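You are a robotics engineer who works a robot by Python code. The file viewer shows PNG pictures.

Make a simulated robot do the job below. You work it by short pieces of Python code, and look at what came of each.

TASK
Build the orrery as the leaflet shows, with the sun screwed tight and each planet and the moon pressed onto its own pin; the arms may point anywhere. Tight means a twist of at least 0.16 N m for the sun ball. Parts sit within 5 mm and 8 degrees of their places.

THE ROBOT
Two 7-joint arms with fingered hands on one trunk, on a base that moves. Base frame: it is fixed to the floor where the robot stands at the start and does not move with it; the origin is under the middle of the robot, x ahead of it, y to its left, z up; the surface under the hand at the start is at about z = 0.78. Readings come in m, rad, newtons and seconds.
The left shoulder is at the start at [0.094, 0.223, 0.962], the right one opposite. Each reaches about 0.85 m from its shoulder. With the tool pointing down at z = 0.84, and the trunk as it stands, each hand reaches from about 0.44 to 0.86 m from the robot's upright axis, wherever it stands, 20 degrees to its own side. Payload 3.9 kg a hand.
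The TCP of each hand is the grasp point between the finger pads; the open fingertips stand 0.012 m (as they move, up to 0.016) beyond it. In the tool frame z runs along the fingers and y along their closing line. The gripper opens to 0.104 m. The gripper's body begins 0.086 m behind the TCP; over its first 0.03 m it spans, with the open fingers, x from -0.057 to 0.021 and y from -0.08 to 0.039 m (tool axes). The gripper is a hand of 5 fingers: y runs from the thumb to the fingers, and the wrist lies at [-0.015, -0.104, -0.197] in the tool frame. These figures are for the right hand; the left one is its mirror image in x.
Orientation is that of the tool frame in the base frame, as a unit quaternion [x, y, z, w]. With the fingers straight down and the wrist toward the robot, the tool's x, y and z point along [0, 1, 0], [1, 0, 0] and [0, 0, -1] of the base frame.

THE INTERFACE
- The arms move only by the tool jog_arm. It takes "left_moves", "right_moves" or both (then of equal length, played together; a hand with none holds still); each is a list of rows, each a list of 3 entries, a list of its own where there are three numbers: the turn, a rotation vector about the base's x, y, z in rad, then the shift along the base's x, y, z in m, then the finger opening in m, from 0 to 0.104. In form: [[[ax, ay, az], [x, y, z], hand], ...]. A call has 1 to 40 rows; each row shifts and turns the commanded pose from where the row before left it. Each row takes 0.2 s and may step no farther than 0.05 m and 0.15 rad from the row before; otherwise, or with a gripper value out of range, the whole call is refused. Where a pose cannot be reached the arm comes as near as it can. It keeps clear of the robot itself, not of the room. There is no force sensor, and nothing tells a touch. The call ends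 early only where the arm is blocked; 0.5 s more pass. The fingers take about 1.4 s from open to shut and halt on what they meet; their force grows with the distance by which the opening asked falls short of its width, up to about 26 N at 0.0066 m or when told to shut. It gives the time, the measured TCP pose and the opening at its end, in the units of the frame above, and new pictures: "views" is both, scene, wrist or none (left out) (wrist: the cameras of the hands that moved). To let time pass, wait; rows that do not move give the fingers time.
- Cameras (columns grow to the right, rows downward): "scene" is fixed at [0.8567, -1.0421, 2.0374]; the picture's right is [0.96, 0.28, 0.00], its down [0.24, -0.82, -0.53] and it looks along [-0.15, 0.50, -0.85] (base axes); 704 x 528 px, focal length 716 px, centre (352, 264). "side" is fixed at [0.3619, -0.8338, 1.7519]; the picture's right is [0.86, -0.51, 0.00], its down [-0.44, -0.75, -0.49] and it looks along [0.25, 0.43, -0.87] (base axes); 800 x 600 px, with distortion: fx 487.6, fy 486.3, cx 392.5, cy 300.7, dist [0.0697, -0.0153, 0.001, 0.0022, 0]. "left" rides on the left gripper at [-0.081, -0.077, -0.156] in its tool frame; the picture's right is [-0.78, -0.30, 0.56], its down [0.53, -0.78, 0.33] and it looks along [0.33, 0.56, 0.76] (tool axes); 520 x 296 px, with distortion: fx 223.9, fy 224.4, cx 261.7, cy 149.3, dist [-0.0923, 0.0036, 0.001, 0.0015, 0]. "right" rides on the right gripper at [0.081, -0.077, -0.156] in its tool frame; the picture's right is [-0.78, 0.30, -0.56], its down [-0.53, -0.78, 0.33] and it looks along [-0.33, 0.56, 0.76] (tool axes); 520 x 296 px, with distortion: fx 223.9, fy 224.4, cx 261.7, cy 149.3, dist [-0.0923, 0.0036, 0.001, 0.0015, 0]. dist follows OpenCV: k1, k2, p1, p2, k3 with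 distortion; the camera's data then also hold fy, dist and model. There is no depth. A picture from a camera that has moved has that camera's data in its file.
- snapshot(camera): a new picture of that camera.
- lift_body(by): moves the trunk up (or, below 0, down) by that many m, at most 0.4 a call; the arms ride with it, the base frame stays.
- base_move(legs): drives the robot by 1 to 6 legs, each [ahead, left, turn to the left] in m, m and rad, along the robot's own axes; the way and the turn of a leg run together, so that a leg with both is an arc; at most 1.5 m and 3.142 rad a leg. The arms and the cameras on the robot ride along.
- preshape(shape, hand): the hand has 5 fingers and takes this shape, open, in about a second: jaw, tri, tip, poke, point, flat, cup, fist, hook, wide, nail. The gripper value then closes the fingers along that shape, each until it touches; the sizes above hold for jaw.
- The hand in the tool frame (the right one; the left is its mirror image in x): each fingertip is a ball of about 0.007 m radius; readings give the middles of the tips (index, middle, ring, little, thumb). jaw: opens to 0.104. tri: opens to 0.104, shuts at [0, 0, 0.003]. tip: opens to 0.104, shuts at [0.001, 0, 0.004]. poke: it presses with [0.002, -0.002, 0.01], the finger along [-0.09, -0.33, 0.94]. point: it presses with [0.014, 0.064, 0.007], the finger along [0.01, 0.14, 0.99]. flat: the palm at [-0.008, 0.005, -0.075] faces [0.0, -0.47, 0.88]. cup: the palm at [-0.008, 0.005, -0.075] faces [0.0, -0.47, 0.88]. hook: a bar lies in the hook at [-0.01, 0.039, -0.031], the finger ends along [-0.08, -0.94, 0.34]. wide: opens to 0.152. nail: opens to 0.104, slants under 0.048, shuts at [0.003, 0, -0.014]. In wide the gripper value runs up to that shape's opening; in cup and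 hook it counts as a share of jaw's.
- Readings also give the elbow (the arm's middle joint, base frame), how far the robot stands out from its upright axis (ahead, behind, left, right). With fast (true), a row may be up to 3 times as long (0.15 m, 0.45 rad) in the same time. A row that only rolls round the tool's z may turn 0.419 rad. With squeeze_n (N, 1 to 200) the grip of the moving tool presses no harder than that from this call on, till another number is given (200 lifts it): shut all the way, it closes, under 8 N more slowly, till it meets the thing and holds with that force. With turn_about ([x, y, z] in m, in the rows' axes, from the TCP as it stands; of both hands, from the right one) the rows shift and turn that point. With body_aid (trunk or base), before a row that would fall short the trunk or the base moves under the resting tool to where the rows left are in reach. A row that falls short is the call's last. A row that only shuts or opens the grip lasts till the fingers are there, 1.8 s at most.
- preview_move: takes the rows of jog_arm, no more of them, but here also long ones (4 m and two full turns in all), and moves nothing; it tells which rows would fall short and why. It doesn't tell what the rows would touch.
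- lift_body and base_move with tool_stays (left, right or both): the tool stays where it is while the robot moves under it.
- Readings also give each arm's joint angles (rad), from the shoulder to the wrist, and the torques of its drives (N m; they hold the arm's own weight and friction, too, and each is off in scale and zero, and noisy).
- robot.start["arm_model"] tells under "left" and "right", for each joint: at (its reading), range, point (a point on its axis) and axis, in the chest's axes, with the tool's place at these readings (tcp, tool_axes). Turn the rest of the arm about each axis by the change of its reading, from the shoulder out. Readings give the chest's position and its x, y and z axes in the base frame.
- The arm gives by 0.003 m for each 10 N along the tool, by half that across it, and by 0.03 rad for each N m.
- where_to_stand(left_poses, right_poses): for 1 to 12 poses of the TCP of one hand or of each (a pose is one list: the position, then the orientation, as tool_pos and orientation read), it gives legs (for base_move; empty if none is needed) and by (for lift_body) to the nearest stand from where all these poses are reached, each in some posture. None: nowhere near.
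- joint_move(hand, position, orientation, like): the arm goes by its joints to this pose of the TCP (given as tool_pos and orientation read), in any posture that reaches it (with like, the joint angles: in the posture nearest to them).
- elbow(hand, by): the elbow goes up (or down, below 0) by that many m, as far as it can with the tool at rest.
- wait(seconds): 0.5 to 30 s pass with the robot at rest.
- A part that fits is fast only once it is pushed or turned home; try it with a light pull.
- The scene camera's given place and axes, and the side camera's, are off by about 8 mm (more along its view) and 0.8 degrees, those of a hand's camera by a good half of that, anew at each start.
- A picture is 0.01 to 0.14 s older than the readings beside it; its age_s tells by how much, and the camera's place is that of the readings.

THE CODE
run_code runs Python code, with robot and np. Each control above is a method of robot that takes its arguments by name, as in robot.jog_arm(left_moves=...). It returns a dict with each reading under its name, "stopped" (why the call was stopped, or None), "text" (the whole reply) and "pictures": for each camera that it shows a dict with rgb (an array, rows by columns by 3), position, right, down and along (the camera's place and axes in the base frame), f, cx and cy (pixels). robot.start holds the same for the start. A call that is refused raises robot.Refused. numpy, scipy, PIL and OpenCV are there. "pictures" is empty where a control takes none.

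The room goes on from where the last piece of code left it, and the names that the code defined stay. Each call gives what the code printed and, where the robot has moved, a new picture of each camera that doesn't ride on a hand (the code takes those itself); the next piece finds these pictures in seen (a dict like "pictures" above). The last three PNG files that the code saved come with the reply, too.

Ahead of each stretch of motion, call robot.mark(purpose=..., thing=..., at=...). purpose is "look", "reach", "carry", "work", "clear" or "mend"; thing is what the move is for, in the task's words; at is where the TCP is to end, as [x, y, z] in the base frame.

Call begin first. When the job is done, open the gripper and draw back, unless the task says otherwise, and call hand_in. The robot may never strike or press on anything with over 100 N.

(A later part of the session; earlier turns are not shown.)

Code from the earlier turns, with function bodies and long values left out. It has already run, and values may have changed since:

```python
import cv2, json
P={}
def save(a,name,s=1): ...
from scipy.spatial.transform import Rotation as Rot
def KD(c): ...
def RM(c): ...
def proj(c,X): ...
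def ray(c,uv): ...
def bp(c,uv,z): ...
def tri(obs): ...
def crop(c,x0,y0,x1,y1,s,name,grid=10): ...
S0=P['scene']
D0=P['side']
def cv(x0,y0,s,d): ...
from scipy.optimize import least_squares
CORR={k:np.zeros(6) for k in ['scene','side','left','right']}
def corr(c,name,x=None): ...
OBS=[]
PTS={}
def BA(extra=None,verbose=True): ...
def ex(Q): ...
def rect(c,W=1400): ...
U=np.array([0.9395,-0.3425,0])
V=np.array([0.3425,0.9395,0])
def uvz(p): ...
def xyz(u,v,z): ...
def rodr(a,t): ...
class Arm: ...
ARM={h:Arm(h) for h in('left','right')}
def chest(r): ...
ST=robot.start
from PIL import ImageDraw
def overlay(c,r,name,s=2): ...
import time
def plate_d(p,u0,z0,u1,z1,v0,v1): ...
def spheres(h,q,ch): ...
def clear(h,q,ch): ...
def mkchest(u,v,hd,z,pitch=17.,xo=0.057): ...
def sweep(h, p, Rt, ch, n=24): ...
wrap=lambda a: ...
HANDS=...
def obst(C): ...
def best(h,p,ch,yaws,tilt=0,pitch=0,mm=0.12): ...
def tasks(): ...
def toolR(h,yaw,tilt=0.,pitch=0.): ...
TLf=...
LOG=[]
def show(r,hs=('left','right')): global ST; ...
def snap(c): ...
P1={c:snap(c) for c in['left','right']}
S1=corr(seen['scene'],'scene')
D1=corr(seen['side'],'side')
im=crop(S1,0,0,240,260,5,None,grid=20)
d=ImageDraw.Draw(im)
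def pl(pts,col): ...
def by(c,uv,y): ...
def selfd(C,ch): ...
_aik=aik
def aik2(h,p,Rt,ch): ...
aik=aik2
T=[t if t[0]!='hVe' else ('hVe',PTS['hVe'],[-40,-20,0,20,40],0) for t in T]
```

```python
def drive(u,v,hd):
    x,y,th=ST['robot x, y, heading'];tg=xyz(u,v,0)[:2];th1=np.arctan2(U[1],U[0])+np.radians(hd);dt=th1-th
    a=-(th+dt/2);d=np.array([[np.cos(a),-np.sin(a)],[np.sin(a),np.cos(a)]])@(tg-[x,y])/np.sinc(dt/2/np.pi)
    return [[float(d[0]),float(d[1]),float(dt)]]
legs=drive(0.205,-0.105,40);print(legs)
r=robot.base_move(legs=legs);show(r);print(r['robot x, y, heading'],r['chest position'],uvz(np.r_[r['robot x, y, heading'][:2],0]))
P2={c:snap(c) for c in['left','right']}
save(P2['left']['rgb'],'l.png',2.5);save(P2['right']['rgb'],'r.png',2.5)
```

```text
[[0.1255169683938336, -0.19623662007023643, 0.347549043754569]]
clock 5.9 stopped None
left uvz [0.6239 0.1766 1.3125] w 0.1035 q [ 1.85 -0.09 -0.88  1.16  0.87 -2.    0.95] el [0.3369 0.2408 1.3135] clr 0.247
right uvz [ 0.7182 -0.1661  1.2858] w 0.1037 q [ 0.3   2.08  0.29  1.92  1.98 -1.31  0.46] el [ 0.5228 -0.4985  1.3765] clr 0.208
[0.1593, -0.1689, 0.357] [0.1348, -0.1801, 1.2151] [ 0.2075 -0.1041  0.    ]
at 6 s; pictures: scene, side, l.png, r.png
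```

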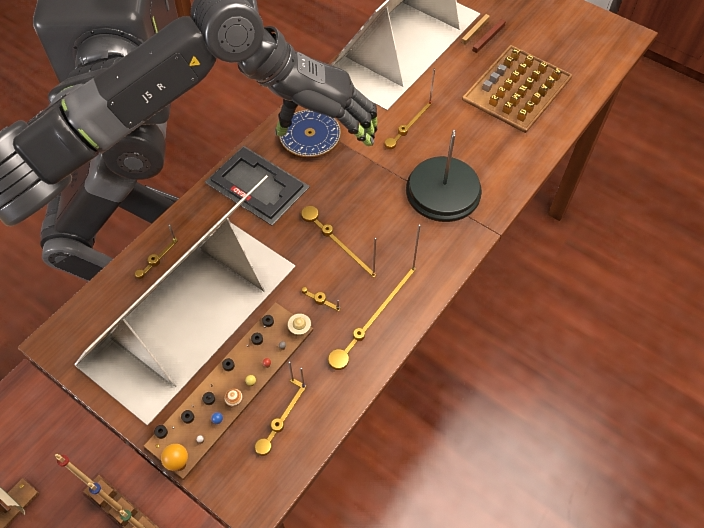

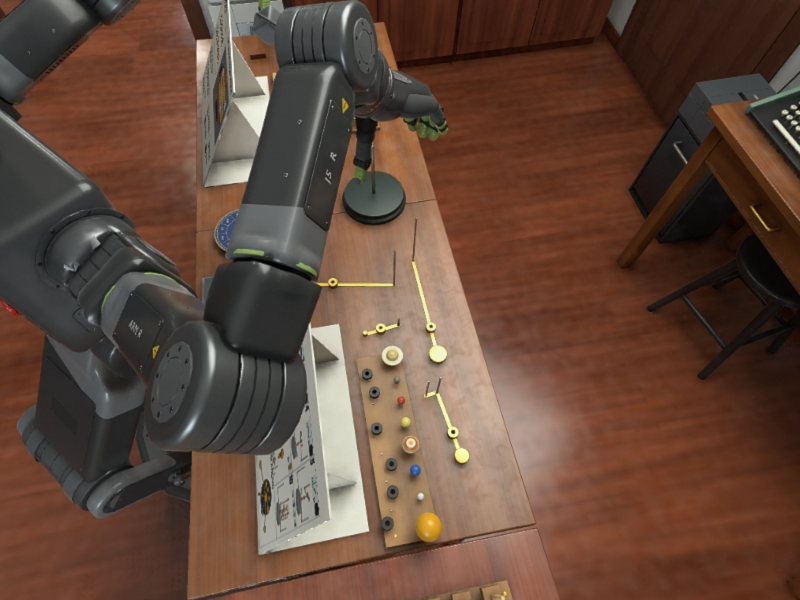

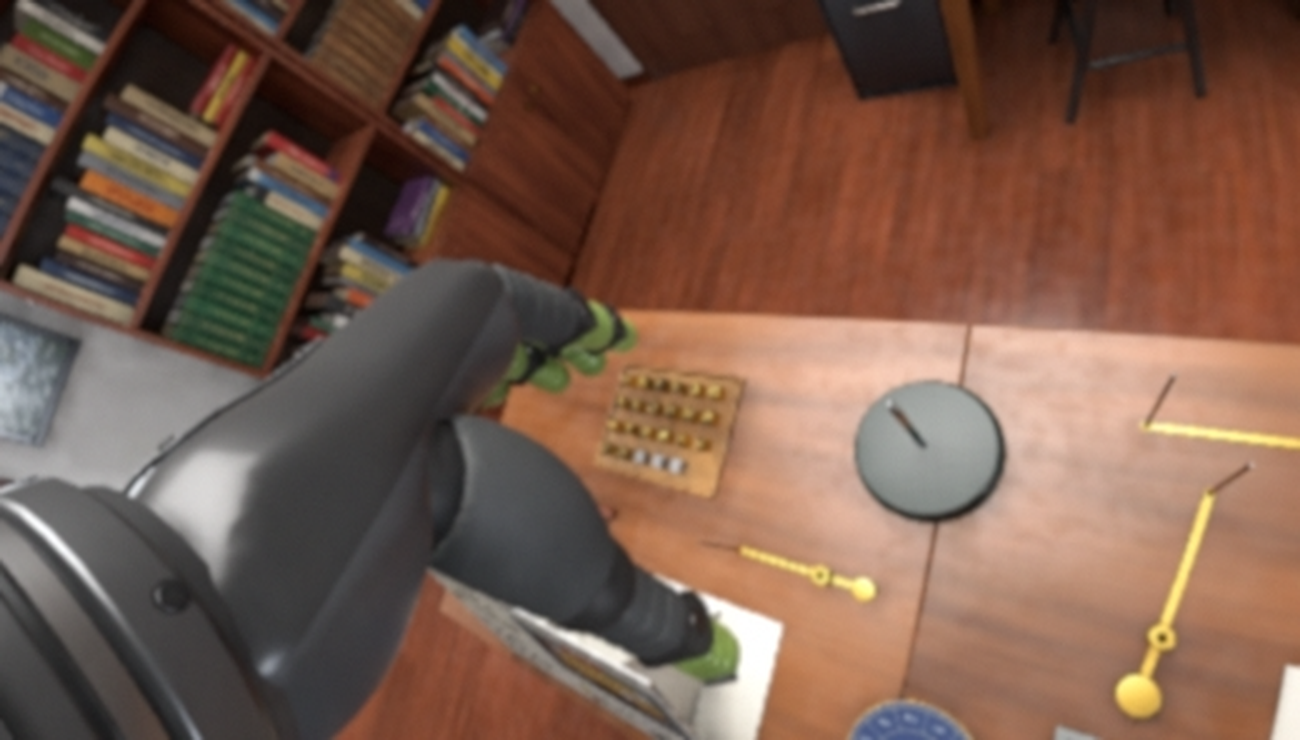

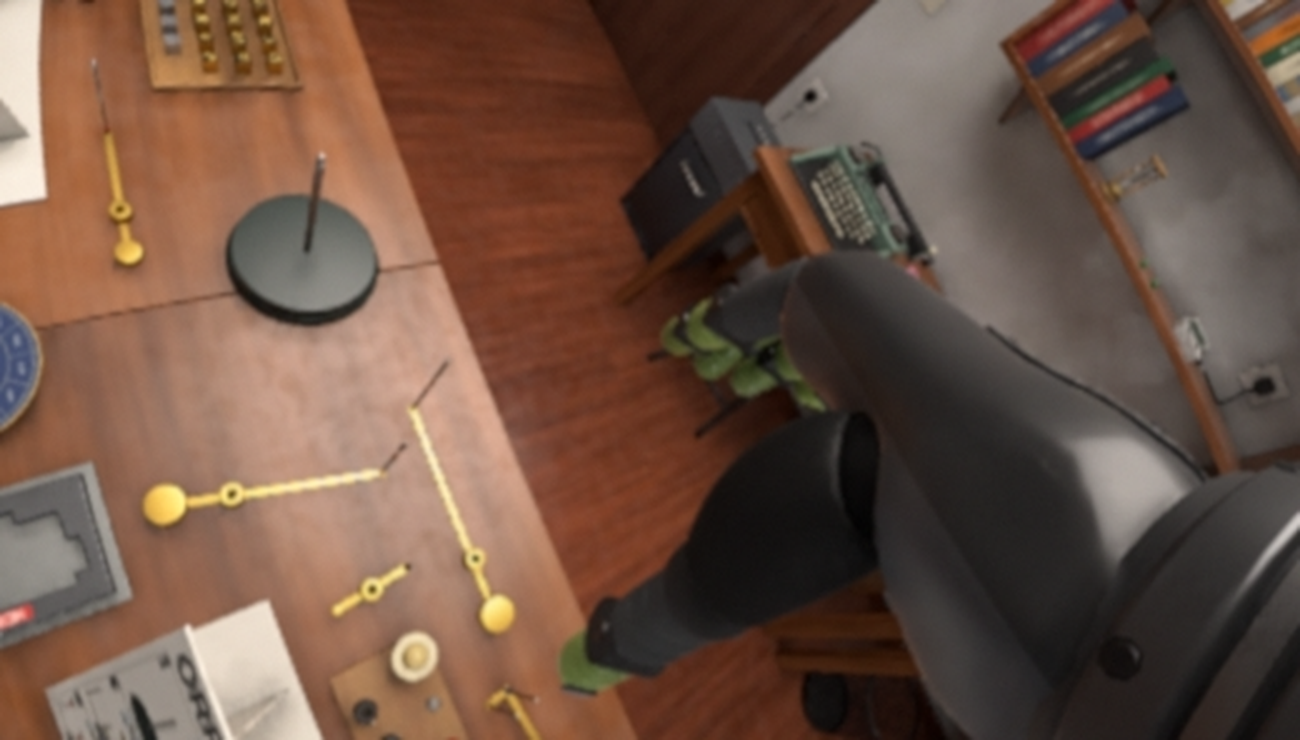

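```python
from scipy import ndimage as ndi
def dark(c,uv,r=2.2,it=4):
    g=c['rgb'].astype(float).mean(2);uv=np.array(uv,float)
    for _ in range(it):
        a,b=np.meshgrid(np.linspace(-r,r,21),np.linspace(-r,r,21));m=a*a+b*b<=r*r
        val=ndi.map_coordinates(g,[uv[1]+b,uv[0]+a],order=3,prefilter=False)
        ring=val[m&(a*a+b*b>0.6*r*r)];w=np.maximum(0,np.median(ring)-val)*m
        if w.sum()<=0:break
        uv=uv+[(w*a).sum()/w.sum(),(w*b).sum()/w.sum()]
    return uv
def addobs(cn,c,d,sig=0.35,refine=()):
    for k,v in d.items():
        v=np.array(v,float)
        if k in refine:
            rr=max(2.0,0.0075*c['f']/np.linalg.norm(PTS[k]-c['position']));v2=dark(c,v,rr)
            if np.linalg.norm(v2-v)<1: v=v2
        OBS.append((cn,c,k,v,sig))
H=('dial','hMa','hJu','hSa','hMe','hEa','hVe')
addobs('left',P1['left'],cv(0,0,2.5,dict(dial=(910,634),hMa=(773,500),ptop=(767,302),pbot=(818,356),hJu=(1058,426),fJu=(1048,308),tSa=(964,206),fSa=(982,278),hSa=(1154,224),hMe=(1176,315),bSa=(1257,275))),0.4,H)
addobs('right',P1['right'],cv(0,0,2.5,dict(dial=(104,304),hMa=(181,143),ptop=(377,44),pbot=(354,141),hJu=(379,347),fJu=(477,313),fSa=(484,257),hVe=(371,691),fMa=(132,81))),0.4,H)
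addobs('left',P2['left'],cv(0,0,2.5,dict(hMa=(820,575),ptop=(888,402),pbot=(924,445),hJu=(1162,637),fJu=(1210,493),tJu=(1252,466),fSa=(1146,426),tSa=(1173,378))),0.4,H)
addobs('right',P2['right'],cv(0,0,2.5,dict(hMa=(120,210),tMa=(94,62),fMa=(108,131),ptop=(321,155),pbot=(308,248),hJu=(232,494),fJu=(381,473),fSa=(413,408),hSa=(475,558),hMe=(372,589),bSa=(415,656),bMe=(434,704),s1=(365,712))),0.4,H)
from scipy.sparse import lil_matrix
DP={}
def cam(c,name):
    c2=corr(c,name)
    return corr(c2,name,DP[id(c)]) if id(c) in DP else c2
def BA(extra=None,verbose=1,only=None):
    names=sorted({o[2] for o in OBS})
    for k in names:
        if k not in PTS:
            ob=[(corr(o[1],o[0]),o[3]) for o in OBS if o[2]==k]
            PTS[k]=tri(ob)[0] if len(ob)>1 else bp(ob[0][0],ob[0][1],0.79)
    cn=list(CORR);groups={}
    for o in OBS: groups.setdefault((o[0],id(o[1])),[]).append(o)
    hp=[g for g in groups if g[0] in('left','right')]
    x0=np.concatenate([CORR[c] for c in cn]+[DP.get(g[1],np.zeros(6)) for g in hp]+[PTS[k] for k in names])
    n1=6*len(cn);n2=n1+6*len(hp)
    def f(x):
        C={c:x[6*i:6*i+6] for i,c in enumerate(cn)};E={g:x[n1+6*i:n1+6*i+6] for i,g in enumerate(hp)}
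        Q={k:x[n2+3*i:n2+3*i+3] for i,k in enumerate(names)};r=[]
        for gk,g in groups.items():
            cc=corr(g[0][1],gk[0],C[gk[0]]+E.get(gk,0))
            r.append(((proj(cc,[Q[o[2]] for o in g])-np.array([o[3] for o in g]))/np.array([o[4] for o in g])[:,None]).ravel())
        for c in cn:
            r.append(C[c]/(np.array([.006,.006,.01,.01,.01,.01]) if c in('scene','side') else np.array([.003,.003,.005,.0055,.0055,.0055])))
        for g in hp: r.append(E[g]/np.array([.0008]*3+[.002]*3))
        if extra: r.append(np.array(extra(Q),float))
        return np.concatenate(r)
    s=least_squares(f,x0,x_scale=0.01,loss='soft_l1',f_scale=2.0,max_nfev=30)
    for i,c in enumerate(cn): CORR[c]=s.x[6*i:6*i+6]
    for i,g in enumerate(hp): DP[g[1]]=s.x[n1+6*i:n1+6*i+6]
    for i,k in enumerate(names): PTS[k]=s.x[n2+3*i:n2+3*i+3]
    print('cost',s.cost,len(s.fun))
    for c in cn: print(c,CORR[c])
    if verbose:
        for g in hp: print(g[0],DP[g[1]])
        for k in (only or names): print(k,uvz(PTS[k]),np.round([np.linalg.norm(proj(cam(o[1],o[0]),PTS[k])[0]-o[3]) for o in OBS if o[2]==k],1))
def ex(Q):
    r=[]
    for a,b in [('ptop','pbot'),('tJu','fJu'),('tSa','fSa'),('tMa','fMa')]: r+=list((Q[a]-Q[b])[:2]/0.0003)
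    for ks in(['hMe','hSa','hEa','hMa','hJu','hVe'],['s%d'%i for i in range(1,7)],['fJu','fSa','fMa']):
        hs=np.array([Q[k][2] for k in ks]); r+=list((hs-hs.mean())/0.0003)
    return r
t0=time.time();BA(ex);print(time.time()-t0)
```

```text
cost 52.92796657898369 333
scene [-0.004  -0.0001  0.001  -0.0049 -0.0061 -0.0117]
side [ 0.0011 -0.0036  0.0021  0.003   0.0089  0.0004]
left [ 0.0009  0.0016 -0.0004 -0.0056  0.0008  0.0045]
right [0.0035 0.0008 0.0026 0.0036 0.0004 0.0041]
left [ 0.0001  0.     -0.0002 -0.0003  0.0008  0.0003]
right [ 0.     -0.0003 -0.0002  0.0011 -0.0002  0.0008]
left [-0.0001  0.0006 -0.     -0.0012  0.0008  0.0013]
right [ 0.0003  0.0001 -0.0002 -0.0002  0.0007 -0.0004]
left [ 0.     -0.0004  0.0003  0.0008 -0.0016 -0.001 ]
right [-0.0001  0.0002  0.0004 -0.0003 -0.0005  0.0002]
bEa [ 0.7081 -0.4869  0.8071] [0.1 0.1]
bJu [ 0.7083 -0.442   0.815 ] [0.1 0.1]
bMa [ 0.7083 -0.3514  0.8041] [0.1 0.1]
bMe [ 0.7087 -0.3069  0.8045] [0.1 0.3 0.2]
bMo [ 0.7082 -0.5322  0.8025] [0.1 0.1]
bSa [ 0.7091 -0.2551  0.8123] [0.2 0.4 0.9 0.1]
bSu [ 0.7086 -0.5854  0.8381] [0. 0.]
bVe [ 0.7082 -0.3963  0.8057] [0.1 0.1]
dial [0.4152 0.1424 0.7981] [0.1 0.1 0.3 0.1 0.3 0.3]
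fJu [ 0.7482 -0.068   0.7821] [0.4 0.2 0.5 0.5 0.7 1.2 0.3 0.1]
fMa [0.5773 0.3965 0.7824] [0.5 0.3 0.4 0.1]
fSa [ 0.8062 -0.0091  0.7824] [0.3 0.4 0.3 0.2 0.6 0.6 0.  0.4]
hEa [ 0.7966 -0.4284  0.7937] [0.2 0.2]
hJu [ 0.6086 -0.0413  0.7936] [0.2 0.1 0.3 0.5 0.2 0.2 0.3 0.2]
hMa [0.5771 0.2834 0.7936] [0.1 0.2 0.5 0.2 0.3 0.1 0.1]
hMe [ 0.6972 -0.1784  0.7936] [0.1 0.2 0.2 0.2 0.3]
hSa [ 0.8067 -0.1955  0.7936] [0.3 0.1 0.5 0.  0.2]
hVe [ 0.3701 -0.3137  0.7937] [0.4 0.4 0.2 0.2]
pbot [0.7461 0.1957 0.8112] [0.6 0.7 0.7 0.5 0.6 0.4 0.6]
ptop [0.7459 0.1959 0.976 ] [0.5 0.  0.6 0.3 0.9 0.7 0.5]
s1 [ 0.6505 -0.2813  0.8008] [0.1 0.3 0.3]
s2 [ 0.6592 -0.3229  0.8008] [0.1 0.1]
s3 [ 0.6509 -0.3956  0.8007] [0.1 0.1]
s4 [ 0.6672 -0.4668  0.8007] [0.2 0.2]
s5 [ 0.6602 -0.5147  0.8007] [0.1 0.1]
s6 [ 0.6416 -0.5633  0.8008] [0.3 0.2]
tEa [ 0.7864 -0.3406  0.8643] [0. 0.]
tJu [ 0.7482 -0.0681  0.9158] [0.3 0.5 0.1 0.6 0.6]
tMa [0.5773 0.3965 0.8888] [0.1 0.4 0.4]
tMe [ 0.7382 -0.1725  0.8138] [0.  0.1 0.1]
tMo [ 0.7624 -0.3439  0.8642] [0.2 0.2]
tSa [ 0.806  -0.0091  0.9405] [0.1 0.1 0.7 0.1 1.5]
tVe [ 0.3698 -0.2517  0.8427] [0.2 0.2]
1.6759843826293945
at 6 s; pictures: none, as the robot has not moved
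```

```python
def topview(c,cen,half,n=400,rings=(),z=None,gain=1.):
    a,b=np.meshgrid(np.linspace(half,-half,n),np.linspace(half,-half,n))
    cen=np.array(cen,float).copy()
    if z is not None: cen[2]=z
    X=cen+a[...,None]*V+b[...,None]*U
    uv=proj(c,X.reshape(-1,3)).reshape(n,n,2).astype(np.float32)
    im=cv2.remap(c['rgb'],uv[...,0],uv[...,1],cv2.INTER_CUBIC)
    im=np.clip(im*gain,0,255).astype(np.uint8)
    for r_ in rings:
        for t in np.radians(np.arange(0,360,10)):
            cv2.circle(im,(int(round((n-1)/2*(1+r_/half*np.cos(t)))),int(round((n-1)/2*(1+r_/half*np.sin(t))))),1,(0,255,0),-1)
    cv2.drawMarker(im,(n//2,n//2),(255,0,0),cv2.MARKER_CROSS,8,1)
    return im
S=corr(S0,'scene');D=corr(D0,'side')
ims=[topview(c,PTS['dial'],0.09,450,[0.07]) for c in(S,D,cam(P['right'],'right'))]
ims2=[topview(c,PTS['pbot'],0.09,450,[0.075]) for c in(S,D,cam(P['left'],'left'))]
save(np.vstack([np.hstack(ims),np.hstack(ims2)]),'a.png')
```

```text
at 6 s; pictures: a.png
```

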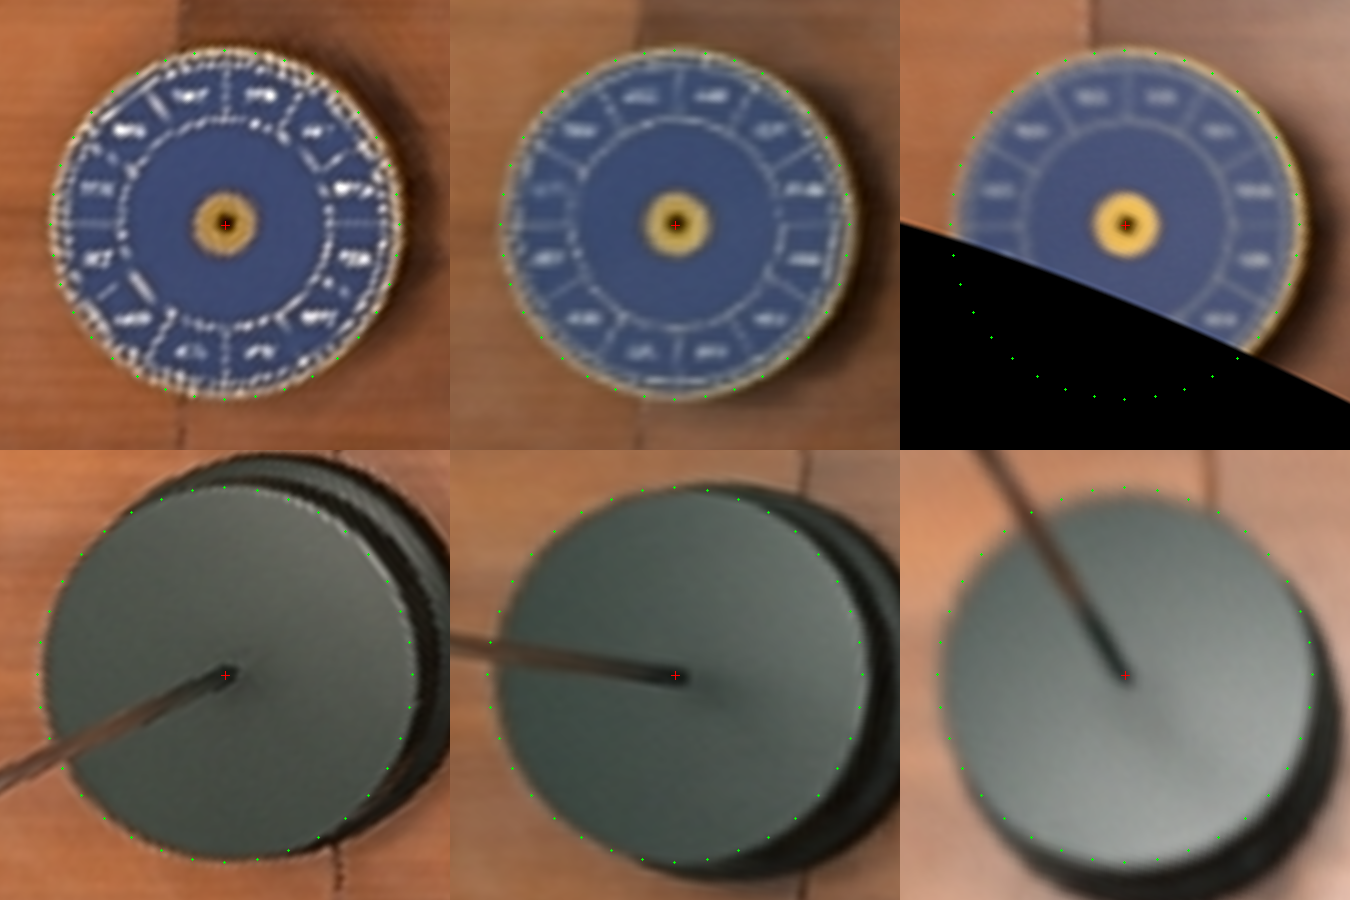

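```python
from scipy.spatial.transform import Slerp
CMD={}
def meas(r,h): return np.array(r[h+'_tool_pos'],float),Rot.from_quat(r[h+'_orientation']).as_matrix()
def sync(h,r=None):
    r=r or ST;p,R=meas(r,h);CMD[h]=[p,R,r[h+'_width']]
def path(h,wps,v=0.04,w=0.12,blend=0.05,n=None,ease=2.0):
    """wps: list of (pos,R,width), None keeps. Returns poses per row on a corner-rounded path."""
    K=[tuple(CMD[h])]
    for p,R,wd in wps: K.append((K[-1][0] if p is None else np.array(p,float),K[-1][1] if R is None else R,K[-1][2] if wd is None else wd))
    seg=[max(np.linalg.norm(b[0]-a[0])/v,Rot.from_matrix(b[1]@a[1].T).magnitude()/w,1e-3) for a,b in zip(K,K[1:])]
    s=np.r_[0,np.cumsum(seg)];Pp=np.array([k[0] for k in K]);W=np.array([k[2] for k in K]);sl=Slerp(s,Rot.from_matrix([k[1] for k in K]))
    lin=lambda t:np.array([np.interp(t,s,Pp[:,i]) for i in range(3)])
    def pos(t):
        for i in range(1,len(K)-1):
            la,lb=np.linalg.norm(Pp[i]-Pp[i-1]),np.linalg.norm(Pp[i+1]-Pp[i])
            if min(la,lb)<1e-6: continue
            a=seg[i-1]*min(.5,blend/la);b=seg[i]*min(.5,blend/lb)
            if s[i]-a<t<s[i]+b:
                x=(t-s[i]+a)/(a+b);return (1-x)**2*lin(s[i]-a)+2*x*(1-x)*Pp[i]+x*x*lin(s[i]+b)
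        return lin(t)
    N=n or max(1,int(np.ceil(s[-1]+(ease-1 if s[-1]>1 else 0))))
    sp=np.minimum(1,np.minimum(np.arange(1,N+1),np.arange(N,0,-1))/ease);ts=np.minimum(np.cumsum(sp)/sp.sum()*s[-1],s[-1])
    return [(pos(t),sl(t).as_matrix(),float(np.interp(t,s,W))) for t in ts]
def torows(h,poses):
    a=CMD[h];rows=[]
    for b in poses:
        rows.append([Rot.from_matrix(b[1]@a[1].T).as_rotvec().tolist(),(b[0]-a[0]).tolist(),float(b[2])]);a=b
    return rows
def sim(h,poses,verbose=True):
    q=np.array(ST[h+'_joint angles']);ch=chest(ST);A=ARM[h];out=[]
    for p,R,_ in poses:
        q,e=A.ik(p,R,ch,q);out.append((clear(h,q,ch),e,np.minimum(q-A.rng[:,0],A.rng[:,1]-q).min()))
    out=np.array(out)
    if verbose: print(h,'n',len(poses),'min clr %.3f @%d end %.3f err %.4f margin %.2f'%(out[:,0].min(),out[:,0].argmin(),out[-1,0],out[:,1].max(),out[:,2].min()),'q',q.round(2),'el',uvz(A.fk(q,ch)[2][3]))
    return q,out
def prev(**ps):
    r=robot.preview_move(**{h+'_moves':torows(h,p) for h,p in ps.items()});print(r['text'][:900])
RES={'left':[],'right':[]}
def go(views=None,sq=None,**ps):
    kw={h+'_moves':torows(h,p) for h,p in ps.items()}
    if views: kw['views']=views
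    if sq: kw['squeeze_n']=sq
    r=robot.jog_arm(**kw)
    for h,p in ps.items():
        CMD[h]=list(p[-1]);m=meas(r,h);dp=m[0]-CMD[h][0];dr=Rot.from_matrix(m[1]@CMD[h][1].T).as_rotvec();RES[h].append(np.r_[dp,dr]);print(h,'meas-cmd uvz',uvz(dp)*1000,'mm',uvz(dr))
    show(r,list(ps))
    extra=[l for l in r['text'].split('\n') if not l.startswith(('clock','left_','right_','trunk travel','robot x','stands out','chest '))]
    if extra: print(extra)
    return r
robot.mark(purpose='reach',thing='dial',at=PTS['dial'].tolist())
r=robot.preshape(shape='wide',hand='right');show(r);print(r['right_fingertips'])
sync('left');sync('right')
```

```text
clock 6.8 stopped None
left uvz [0.6237 0.1764 1.3126] w 0.1035 q [ 1.85 -0.09 -0.88  1.16  0.87 -2.    0.95] el [0.3389 0.2399 1.3123] clr 0.247
right uvz [ 0.7188 -0.1671  1.286 ] w 0.1489 q [ 0.3   2.08  0.29  1.92  1.98 -1.31  0.46] el [ 0.5253 -0.4998  1.3734] clr 0.208
[[0.0065, 0.0826, -0.0131], [-0.0105, 0.0823, -0.0121], [-0.0287, 0.0817, -0.015], [-0.0441, 0.0736, -0.0334], [0.0001, -0.0828, -0.0139]]
at 7 s; pictures: scene, side
```

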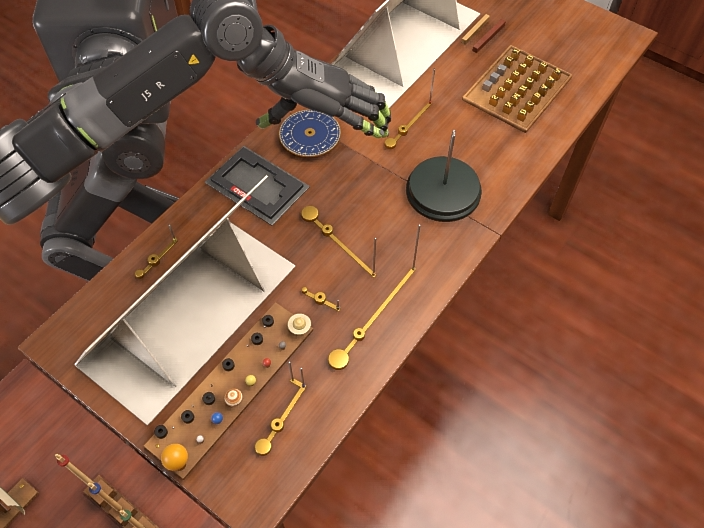

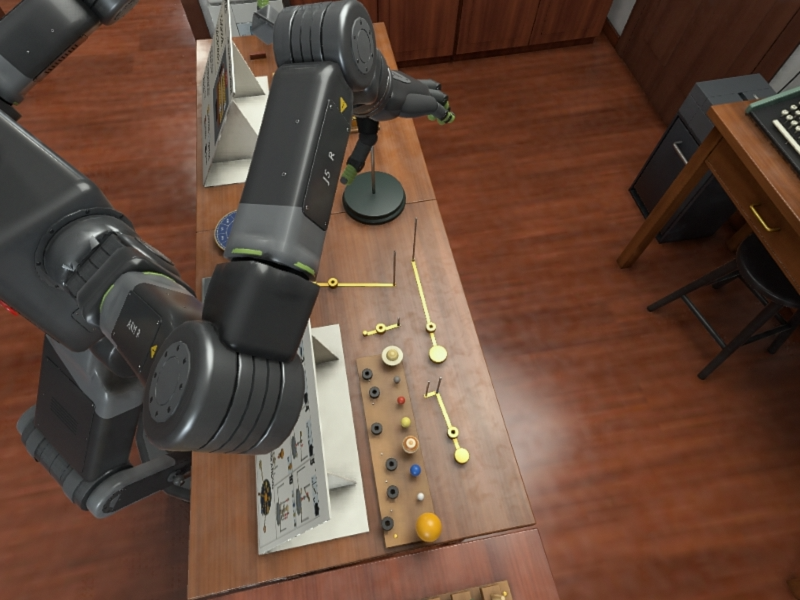

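```python
S1=corr(seen['scene'],'scene');D1=corr(seen['side'],'side');Rw=snap('right')
def drawtool(c,r,h,box,s,name=None,extra=()):
    im=crop(c,*box,s,None,grid=0);d=ImageDraw.Draw(im);p,R=meas(r,h)
    T=lambda X:[tuple(x) for x in (proj(c,np.array(X)@R.T+p)-box[:2]+.5)*s]
    for t in r[h+'_fingertips']:
        x=T([t])[0];rr=0.007*c['f']/np.linalg.norm(p+R@t-c['position'])*s;d.ellipse([x[0]-rr,x[1]-rr,x[0]+rr,x[1]+rr],outline=(255,0,0))
        d.line(T([t,np.array(t)-[0,0,.03]]),fill=(0,255,255))
    for L in extra: d.line(T(L),fill=(255,255,0))
    if name: im.save(name)
    return im
exl=[[[0,0,0],[0,0,-.06]],[[.028,0,0],[.028,0,-.17]]]
drawtool(S1,ST,'right',(230,20,410,160),7,'a.png',exl);drawtool(D1,ST,'right',(320,50,470,200),7,'b.png',exl);drawtool(corr(Rw,'right'),ST,'right',(150,40,520,296),3,'c.png',exl)
```

```text
at 7 s; pictures: a.png, b.png, c.png
```

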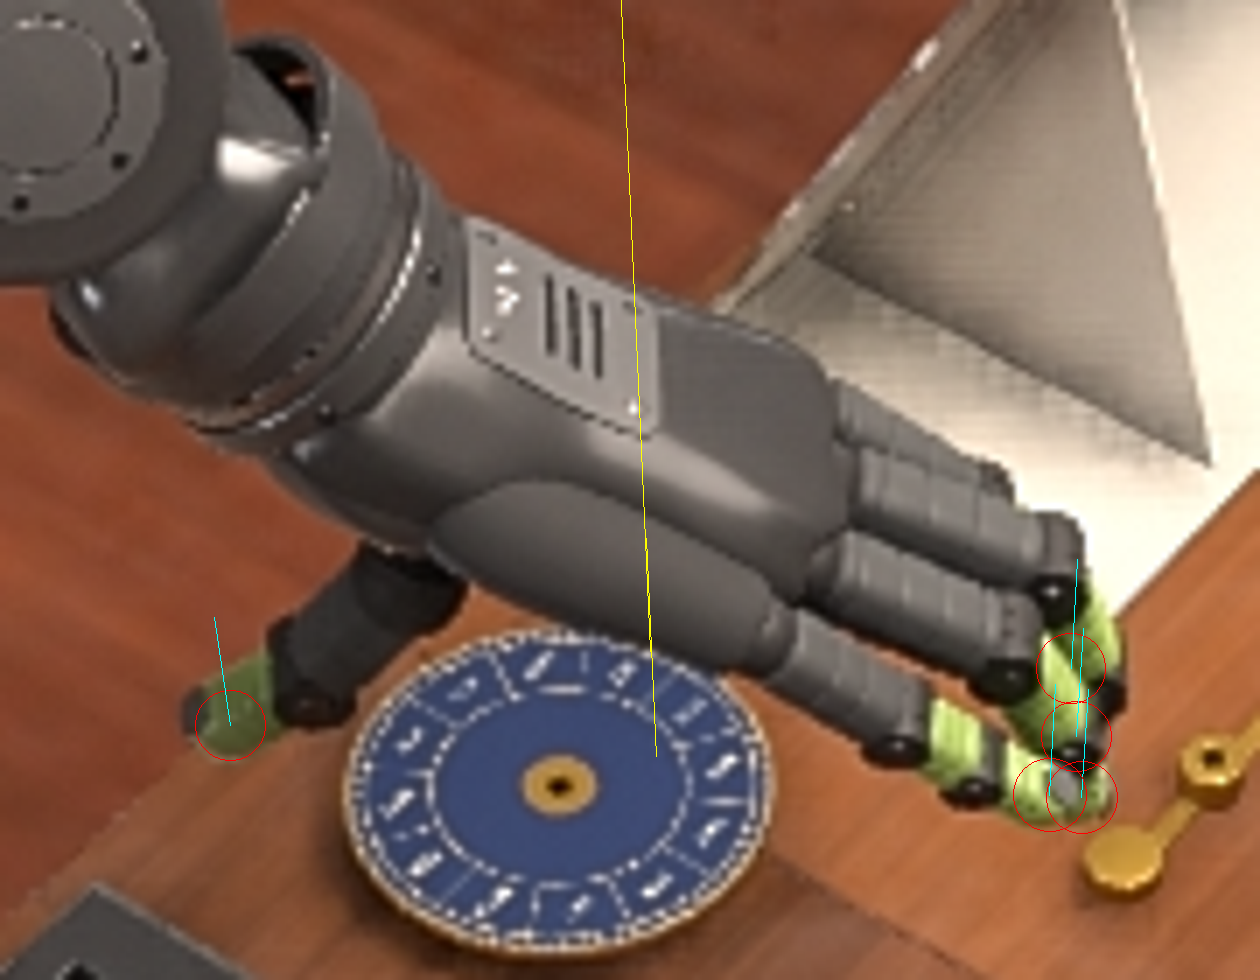

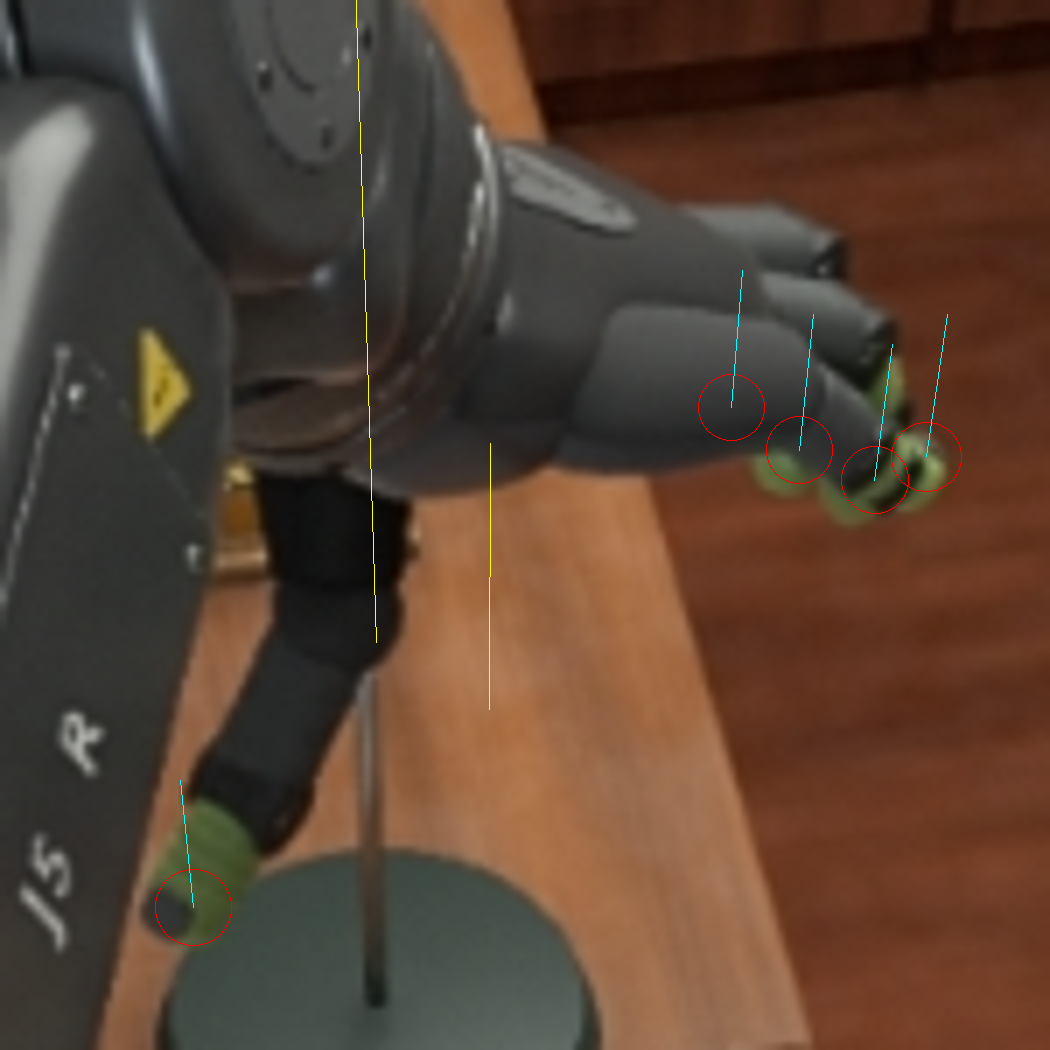

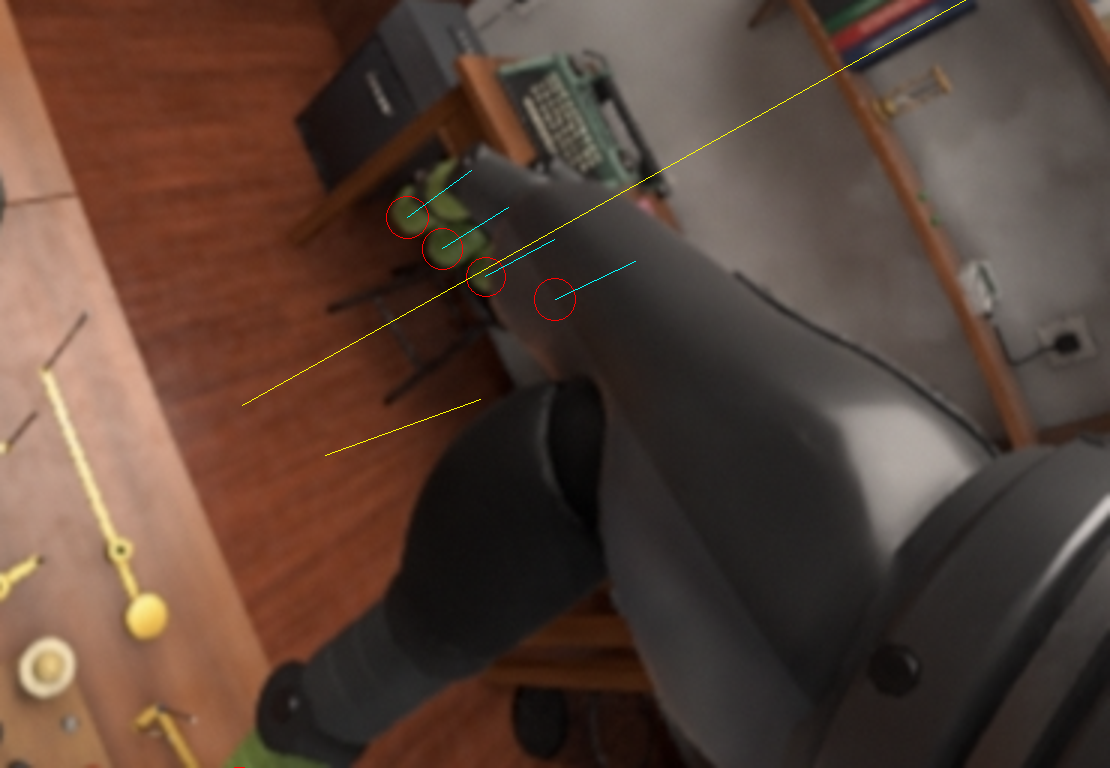

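```python
def toolx(c,r,h,uv,x):
    p,R=meas(r,h);o=R.T@(c['position']-p);d=R.T@ray(c,uv);return o+d*(x-o[0])/d[0]
Rc=corr(Rw,'right')
print('wide IP',toolx(Rc,ST,'right',(150+293/3-.5,40+703/3-.5),0.009),toolx(S1,ST,'right',(230+315/7-.5,20+705/7-.5),-0.009))
print('wide nail',toolx(S1,ST,'right',(230+195/7-.5,20+712/7-.5),0),'MP',toolx(S1,ST,'right',(230+420/7-.5,20+585/7-.5),0))
Rj=corr(P2['right'],'right')
print('jaw IP',toolx(Rj,LOG[-2],'right',(604/2.5-.5,625/2.5-.5),0.009))
print('ring joints',toolx(S1,ST,'right',(230+1007/7-.5,20+678/7-.5),-0.036),toolx(S1,ST,'right',(230+1075/7-.5,20+752/7-.5),-0.036))
drawtool(Rj,LOG[-2],'right',(180,90,380,296),5,'a.png');drawtool(Rc,ST,'right',(180,90,380,296),5,'b.png')
```

```text
wide IP [ 0.009  -0.0648 -0.038 ] [-0.009  -0.0651 -0.0285]
wide nail [ 0.     -0.0893 -0.0183] MP [ 0.     -0.0433 -0.0503]
jaw IP [ 0.009  -0.0505 -0.0233]
ring joints [-0.036   0.0654 -0.057 ] [-0.036   0.0789 -0.0361]
at 7 s; pictures: a.png, b.png
```

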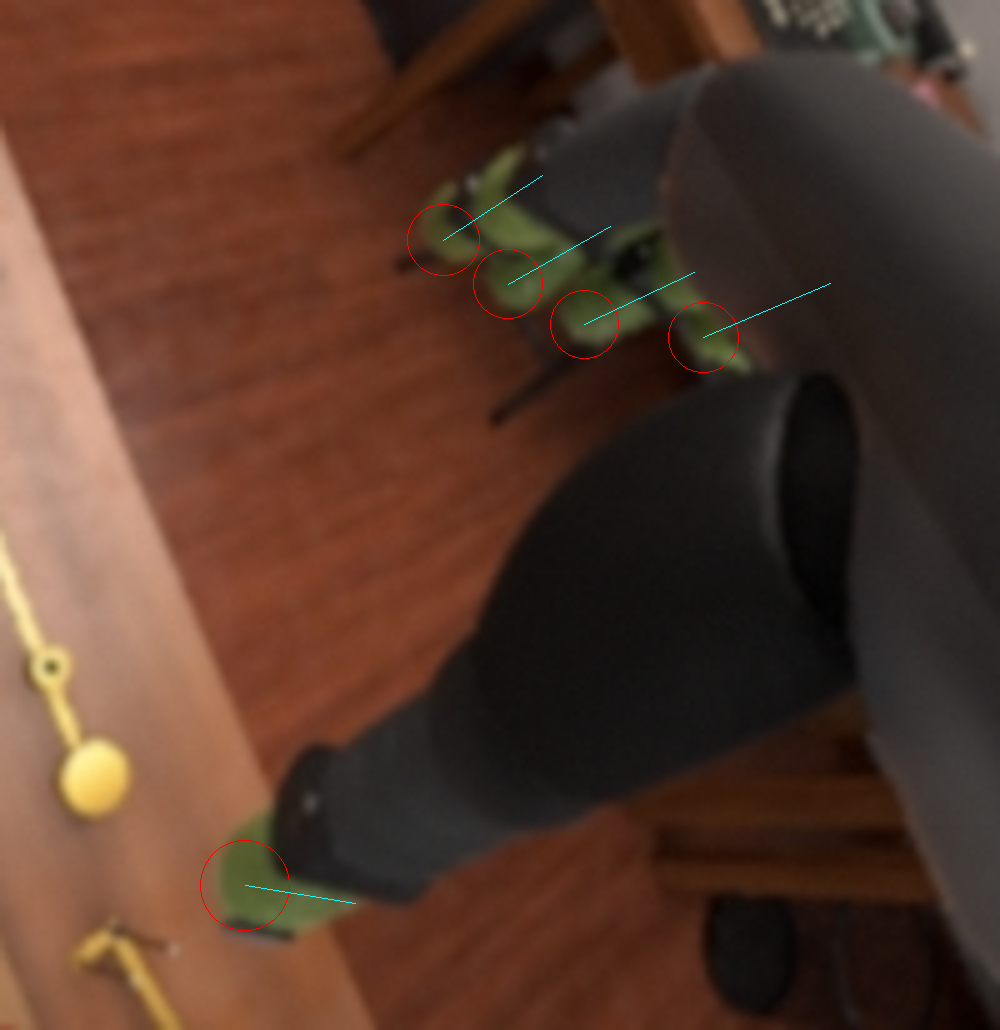

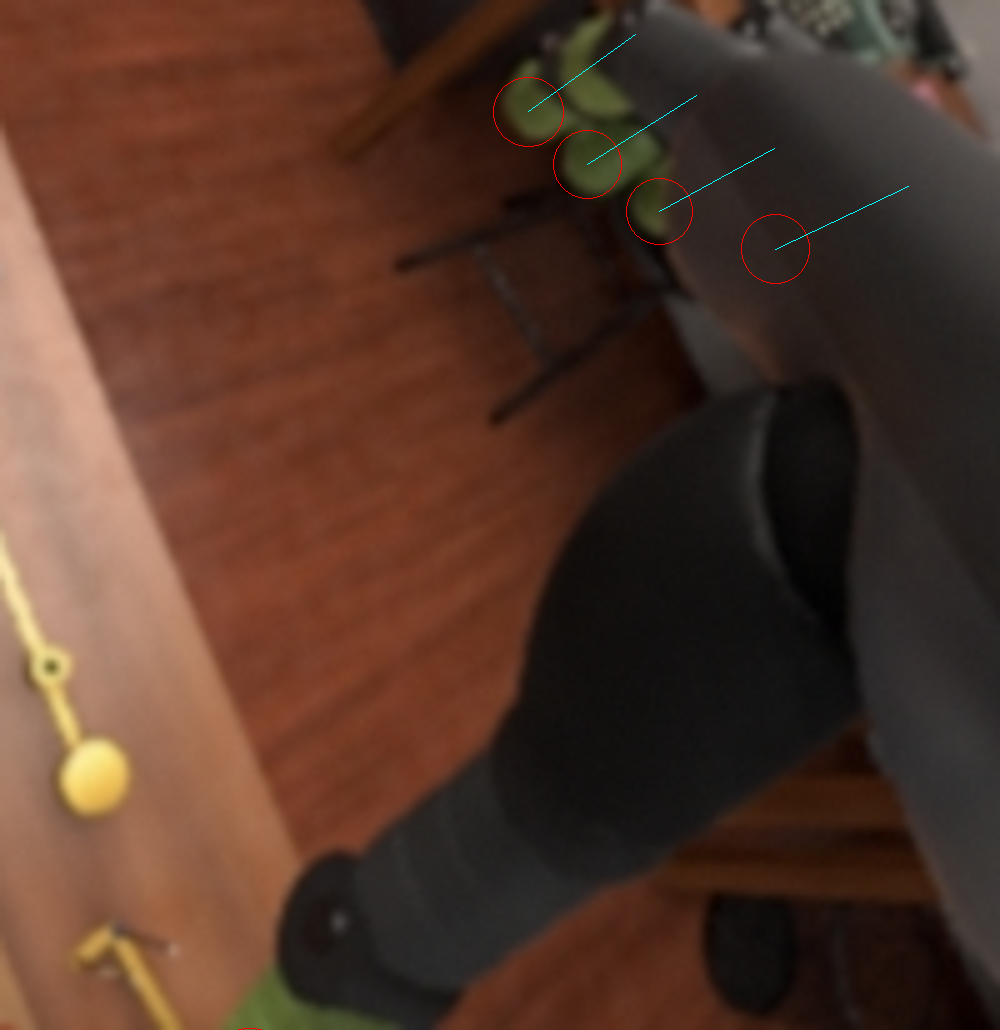

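```python
Rd=toolR('right',30,2)
dial_off=np.array([0.030,0.0015,-0.0055])
def dialgrasp(): return PTS['dial']-[0,0,0.002]-Rd@dial_off
g=dialgrasp();print(uvz(g))
pr=path('right',[(xyz(0.55,0.05,1.1),Rd,0.152),(g+[0,0,0.07],Rd,0.152)],v=0.045,blend=0.12)
sim('right',pr)
Rl=toolR('left',0,0,0)
pl_=path('left',[(xyz(0.50,0.42,1.25),Rl,0.104)],n=len(pr))
sim('left',pl_);prev(left=pl_,right=pr)
# where would the post be in the left camera
def camat(h,p,R):
    c=dict(P[h]);p0,R0=meas(robot.start,h);M=R@R0.T
    c['position']=p+M@(c['position']-p0)
    for k in('right','down','along'):c[k]=M@c[k]
    return corr(c,h)
print(proj(camat('left',*pl_[-1][:2]),[PTS['ptop'],PTS['pbot']]),uvz(camat('left',*pl_[-1][:2])['position']))
print(proj(camat('right',*pr[-1][:2]),[PTS['dial'],PTS['ptop']]))
```

```text
[0.4288 0.1158 0.7896]
right n 15 min clr 0.084 @14 end 0.084 err 0.1643 margin 0.02 q [-1.13  2.55  0.79  2.45  0.73 -1.02  2.28] el [ 0.6704 -0.2292  1.3169]
left n 15 min clr 0.228 @14 end 0.228 err 0.0000 margin 0.02 q [ 1.57  0.52 -0.64  1.23  1.26 -1.77 -0.13] el [0.1954 0.3771 1.2273]
right hand would fall short: row 10, 11, 12, 13, 14, 15 (row 10: joint 1, 2 at its end (1 is at the shoulder); short by 0.039 m and 0.0 rad; another posture of the arm reaches the last pose; with body_aid the robot looks for a place from which the rows are in reach)
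left fingertips at the last pose, as now bent (base frame): [[0.666, 0.198, 1.248], [0.673, 0.214, 1.247], [0.68, 0.23, 1.251], [0.682, 0.245, 1.27], [0.558, 0.244, 1.249]]
right fingertips at the last pose, as now bent (base frame): [[0.522, -0.017, 0.875], [0.525, -0.033, 0.872], [0.528, -0.05, 0.875], [0.523, -0.068, 0.892], [0.361, -0.051, 0.875]]
[[379.8143  59.5216]
 [389.1301  98.1731]] [0.419  0.3396 1.4039]
[[205.4082 187.4799]
 [413.5507   9.1594]]
at 7 s; pictures: scene, side
```

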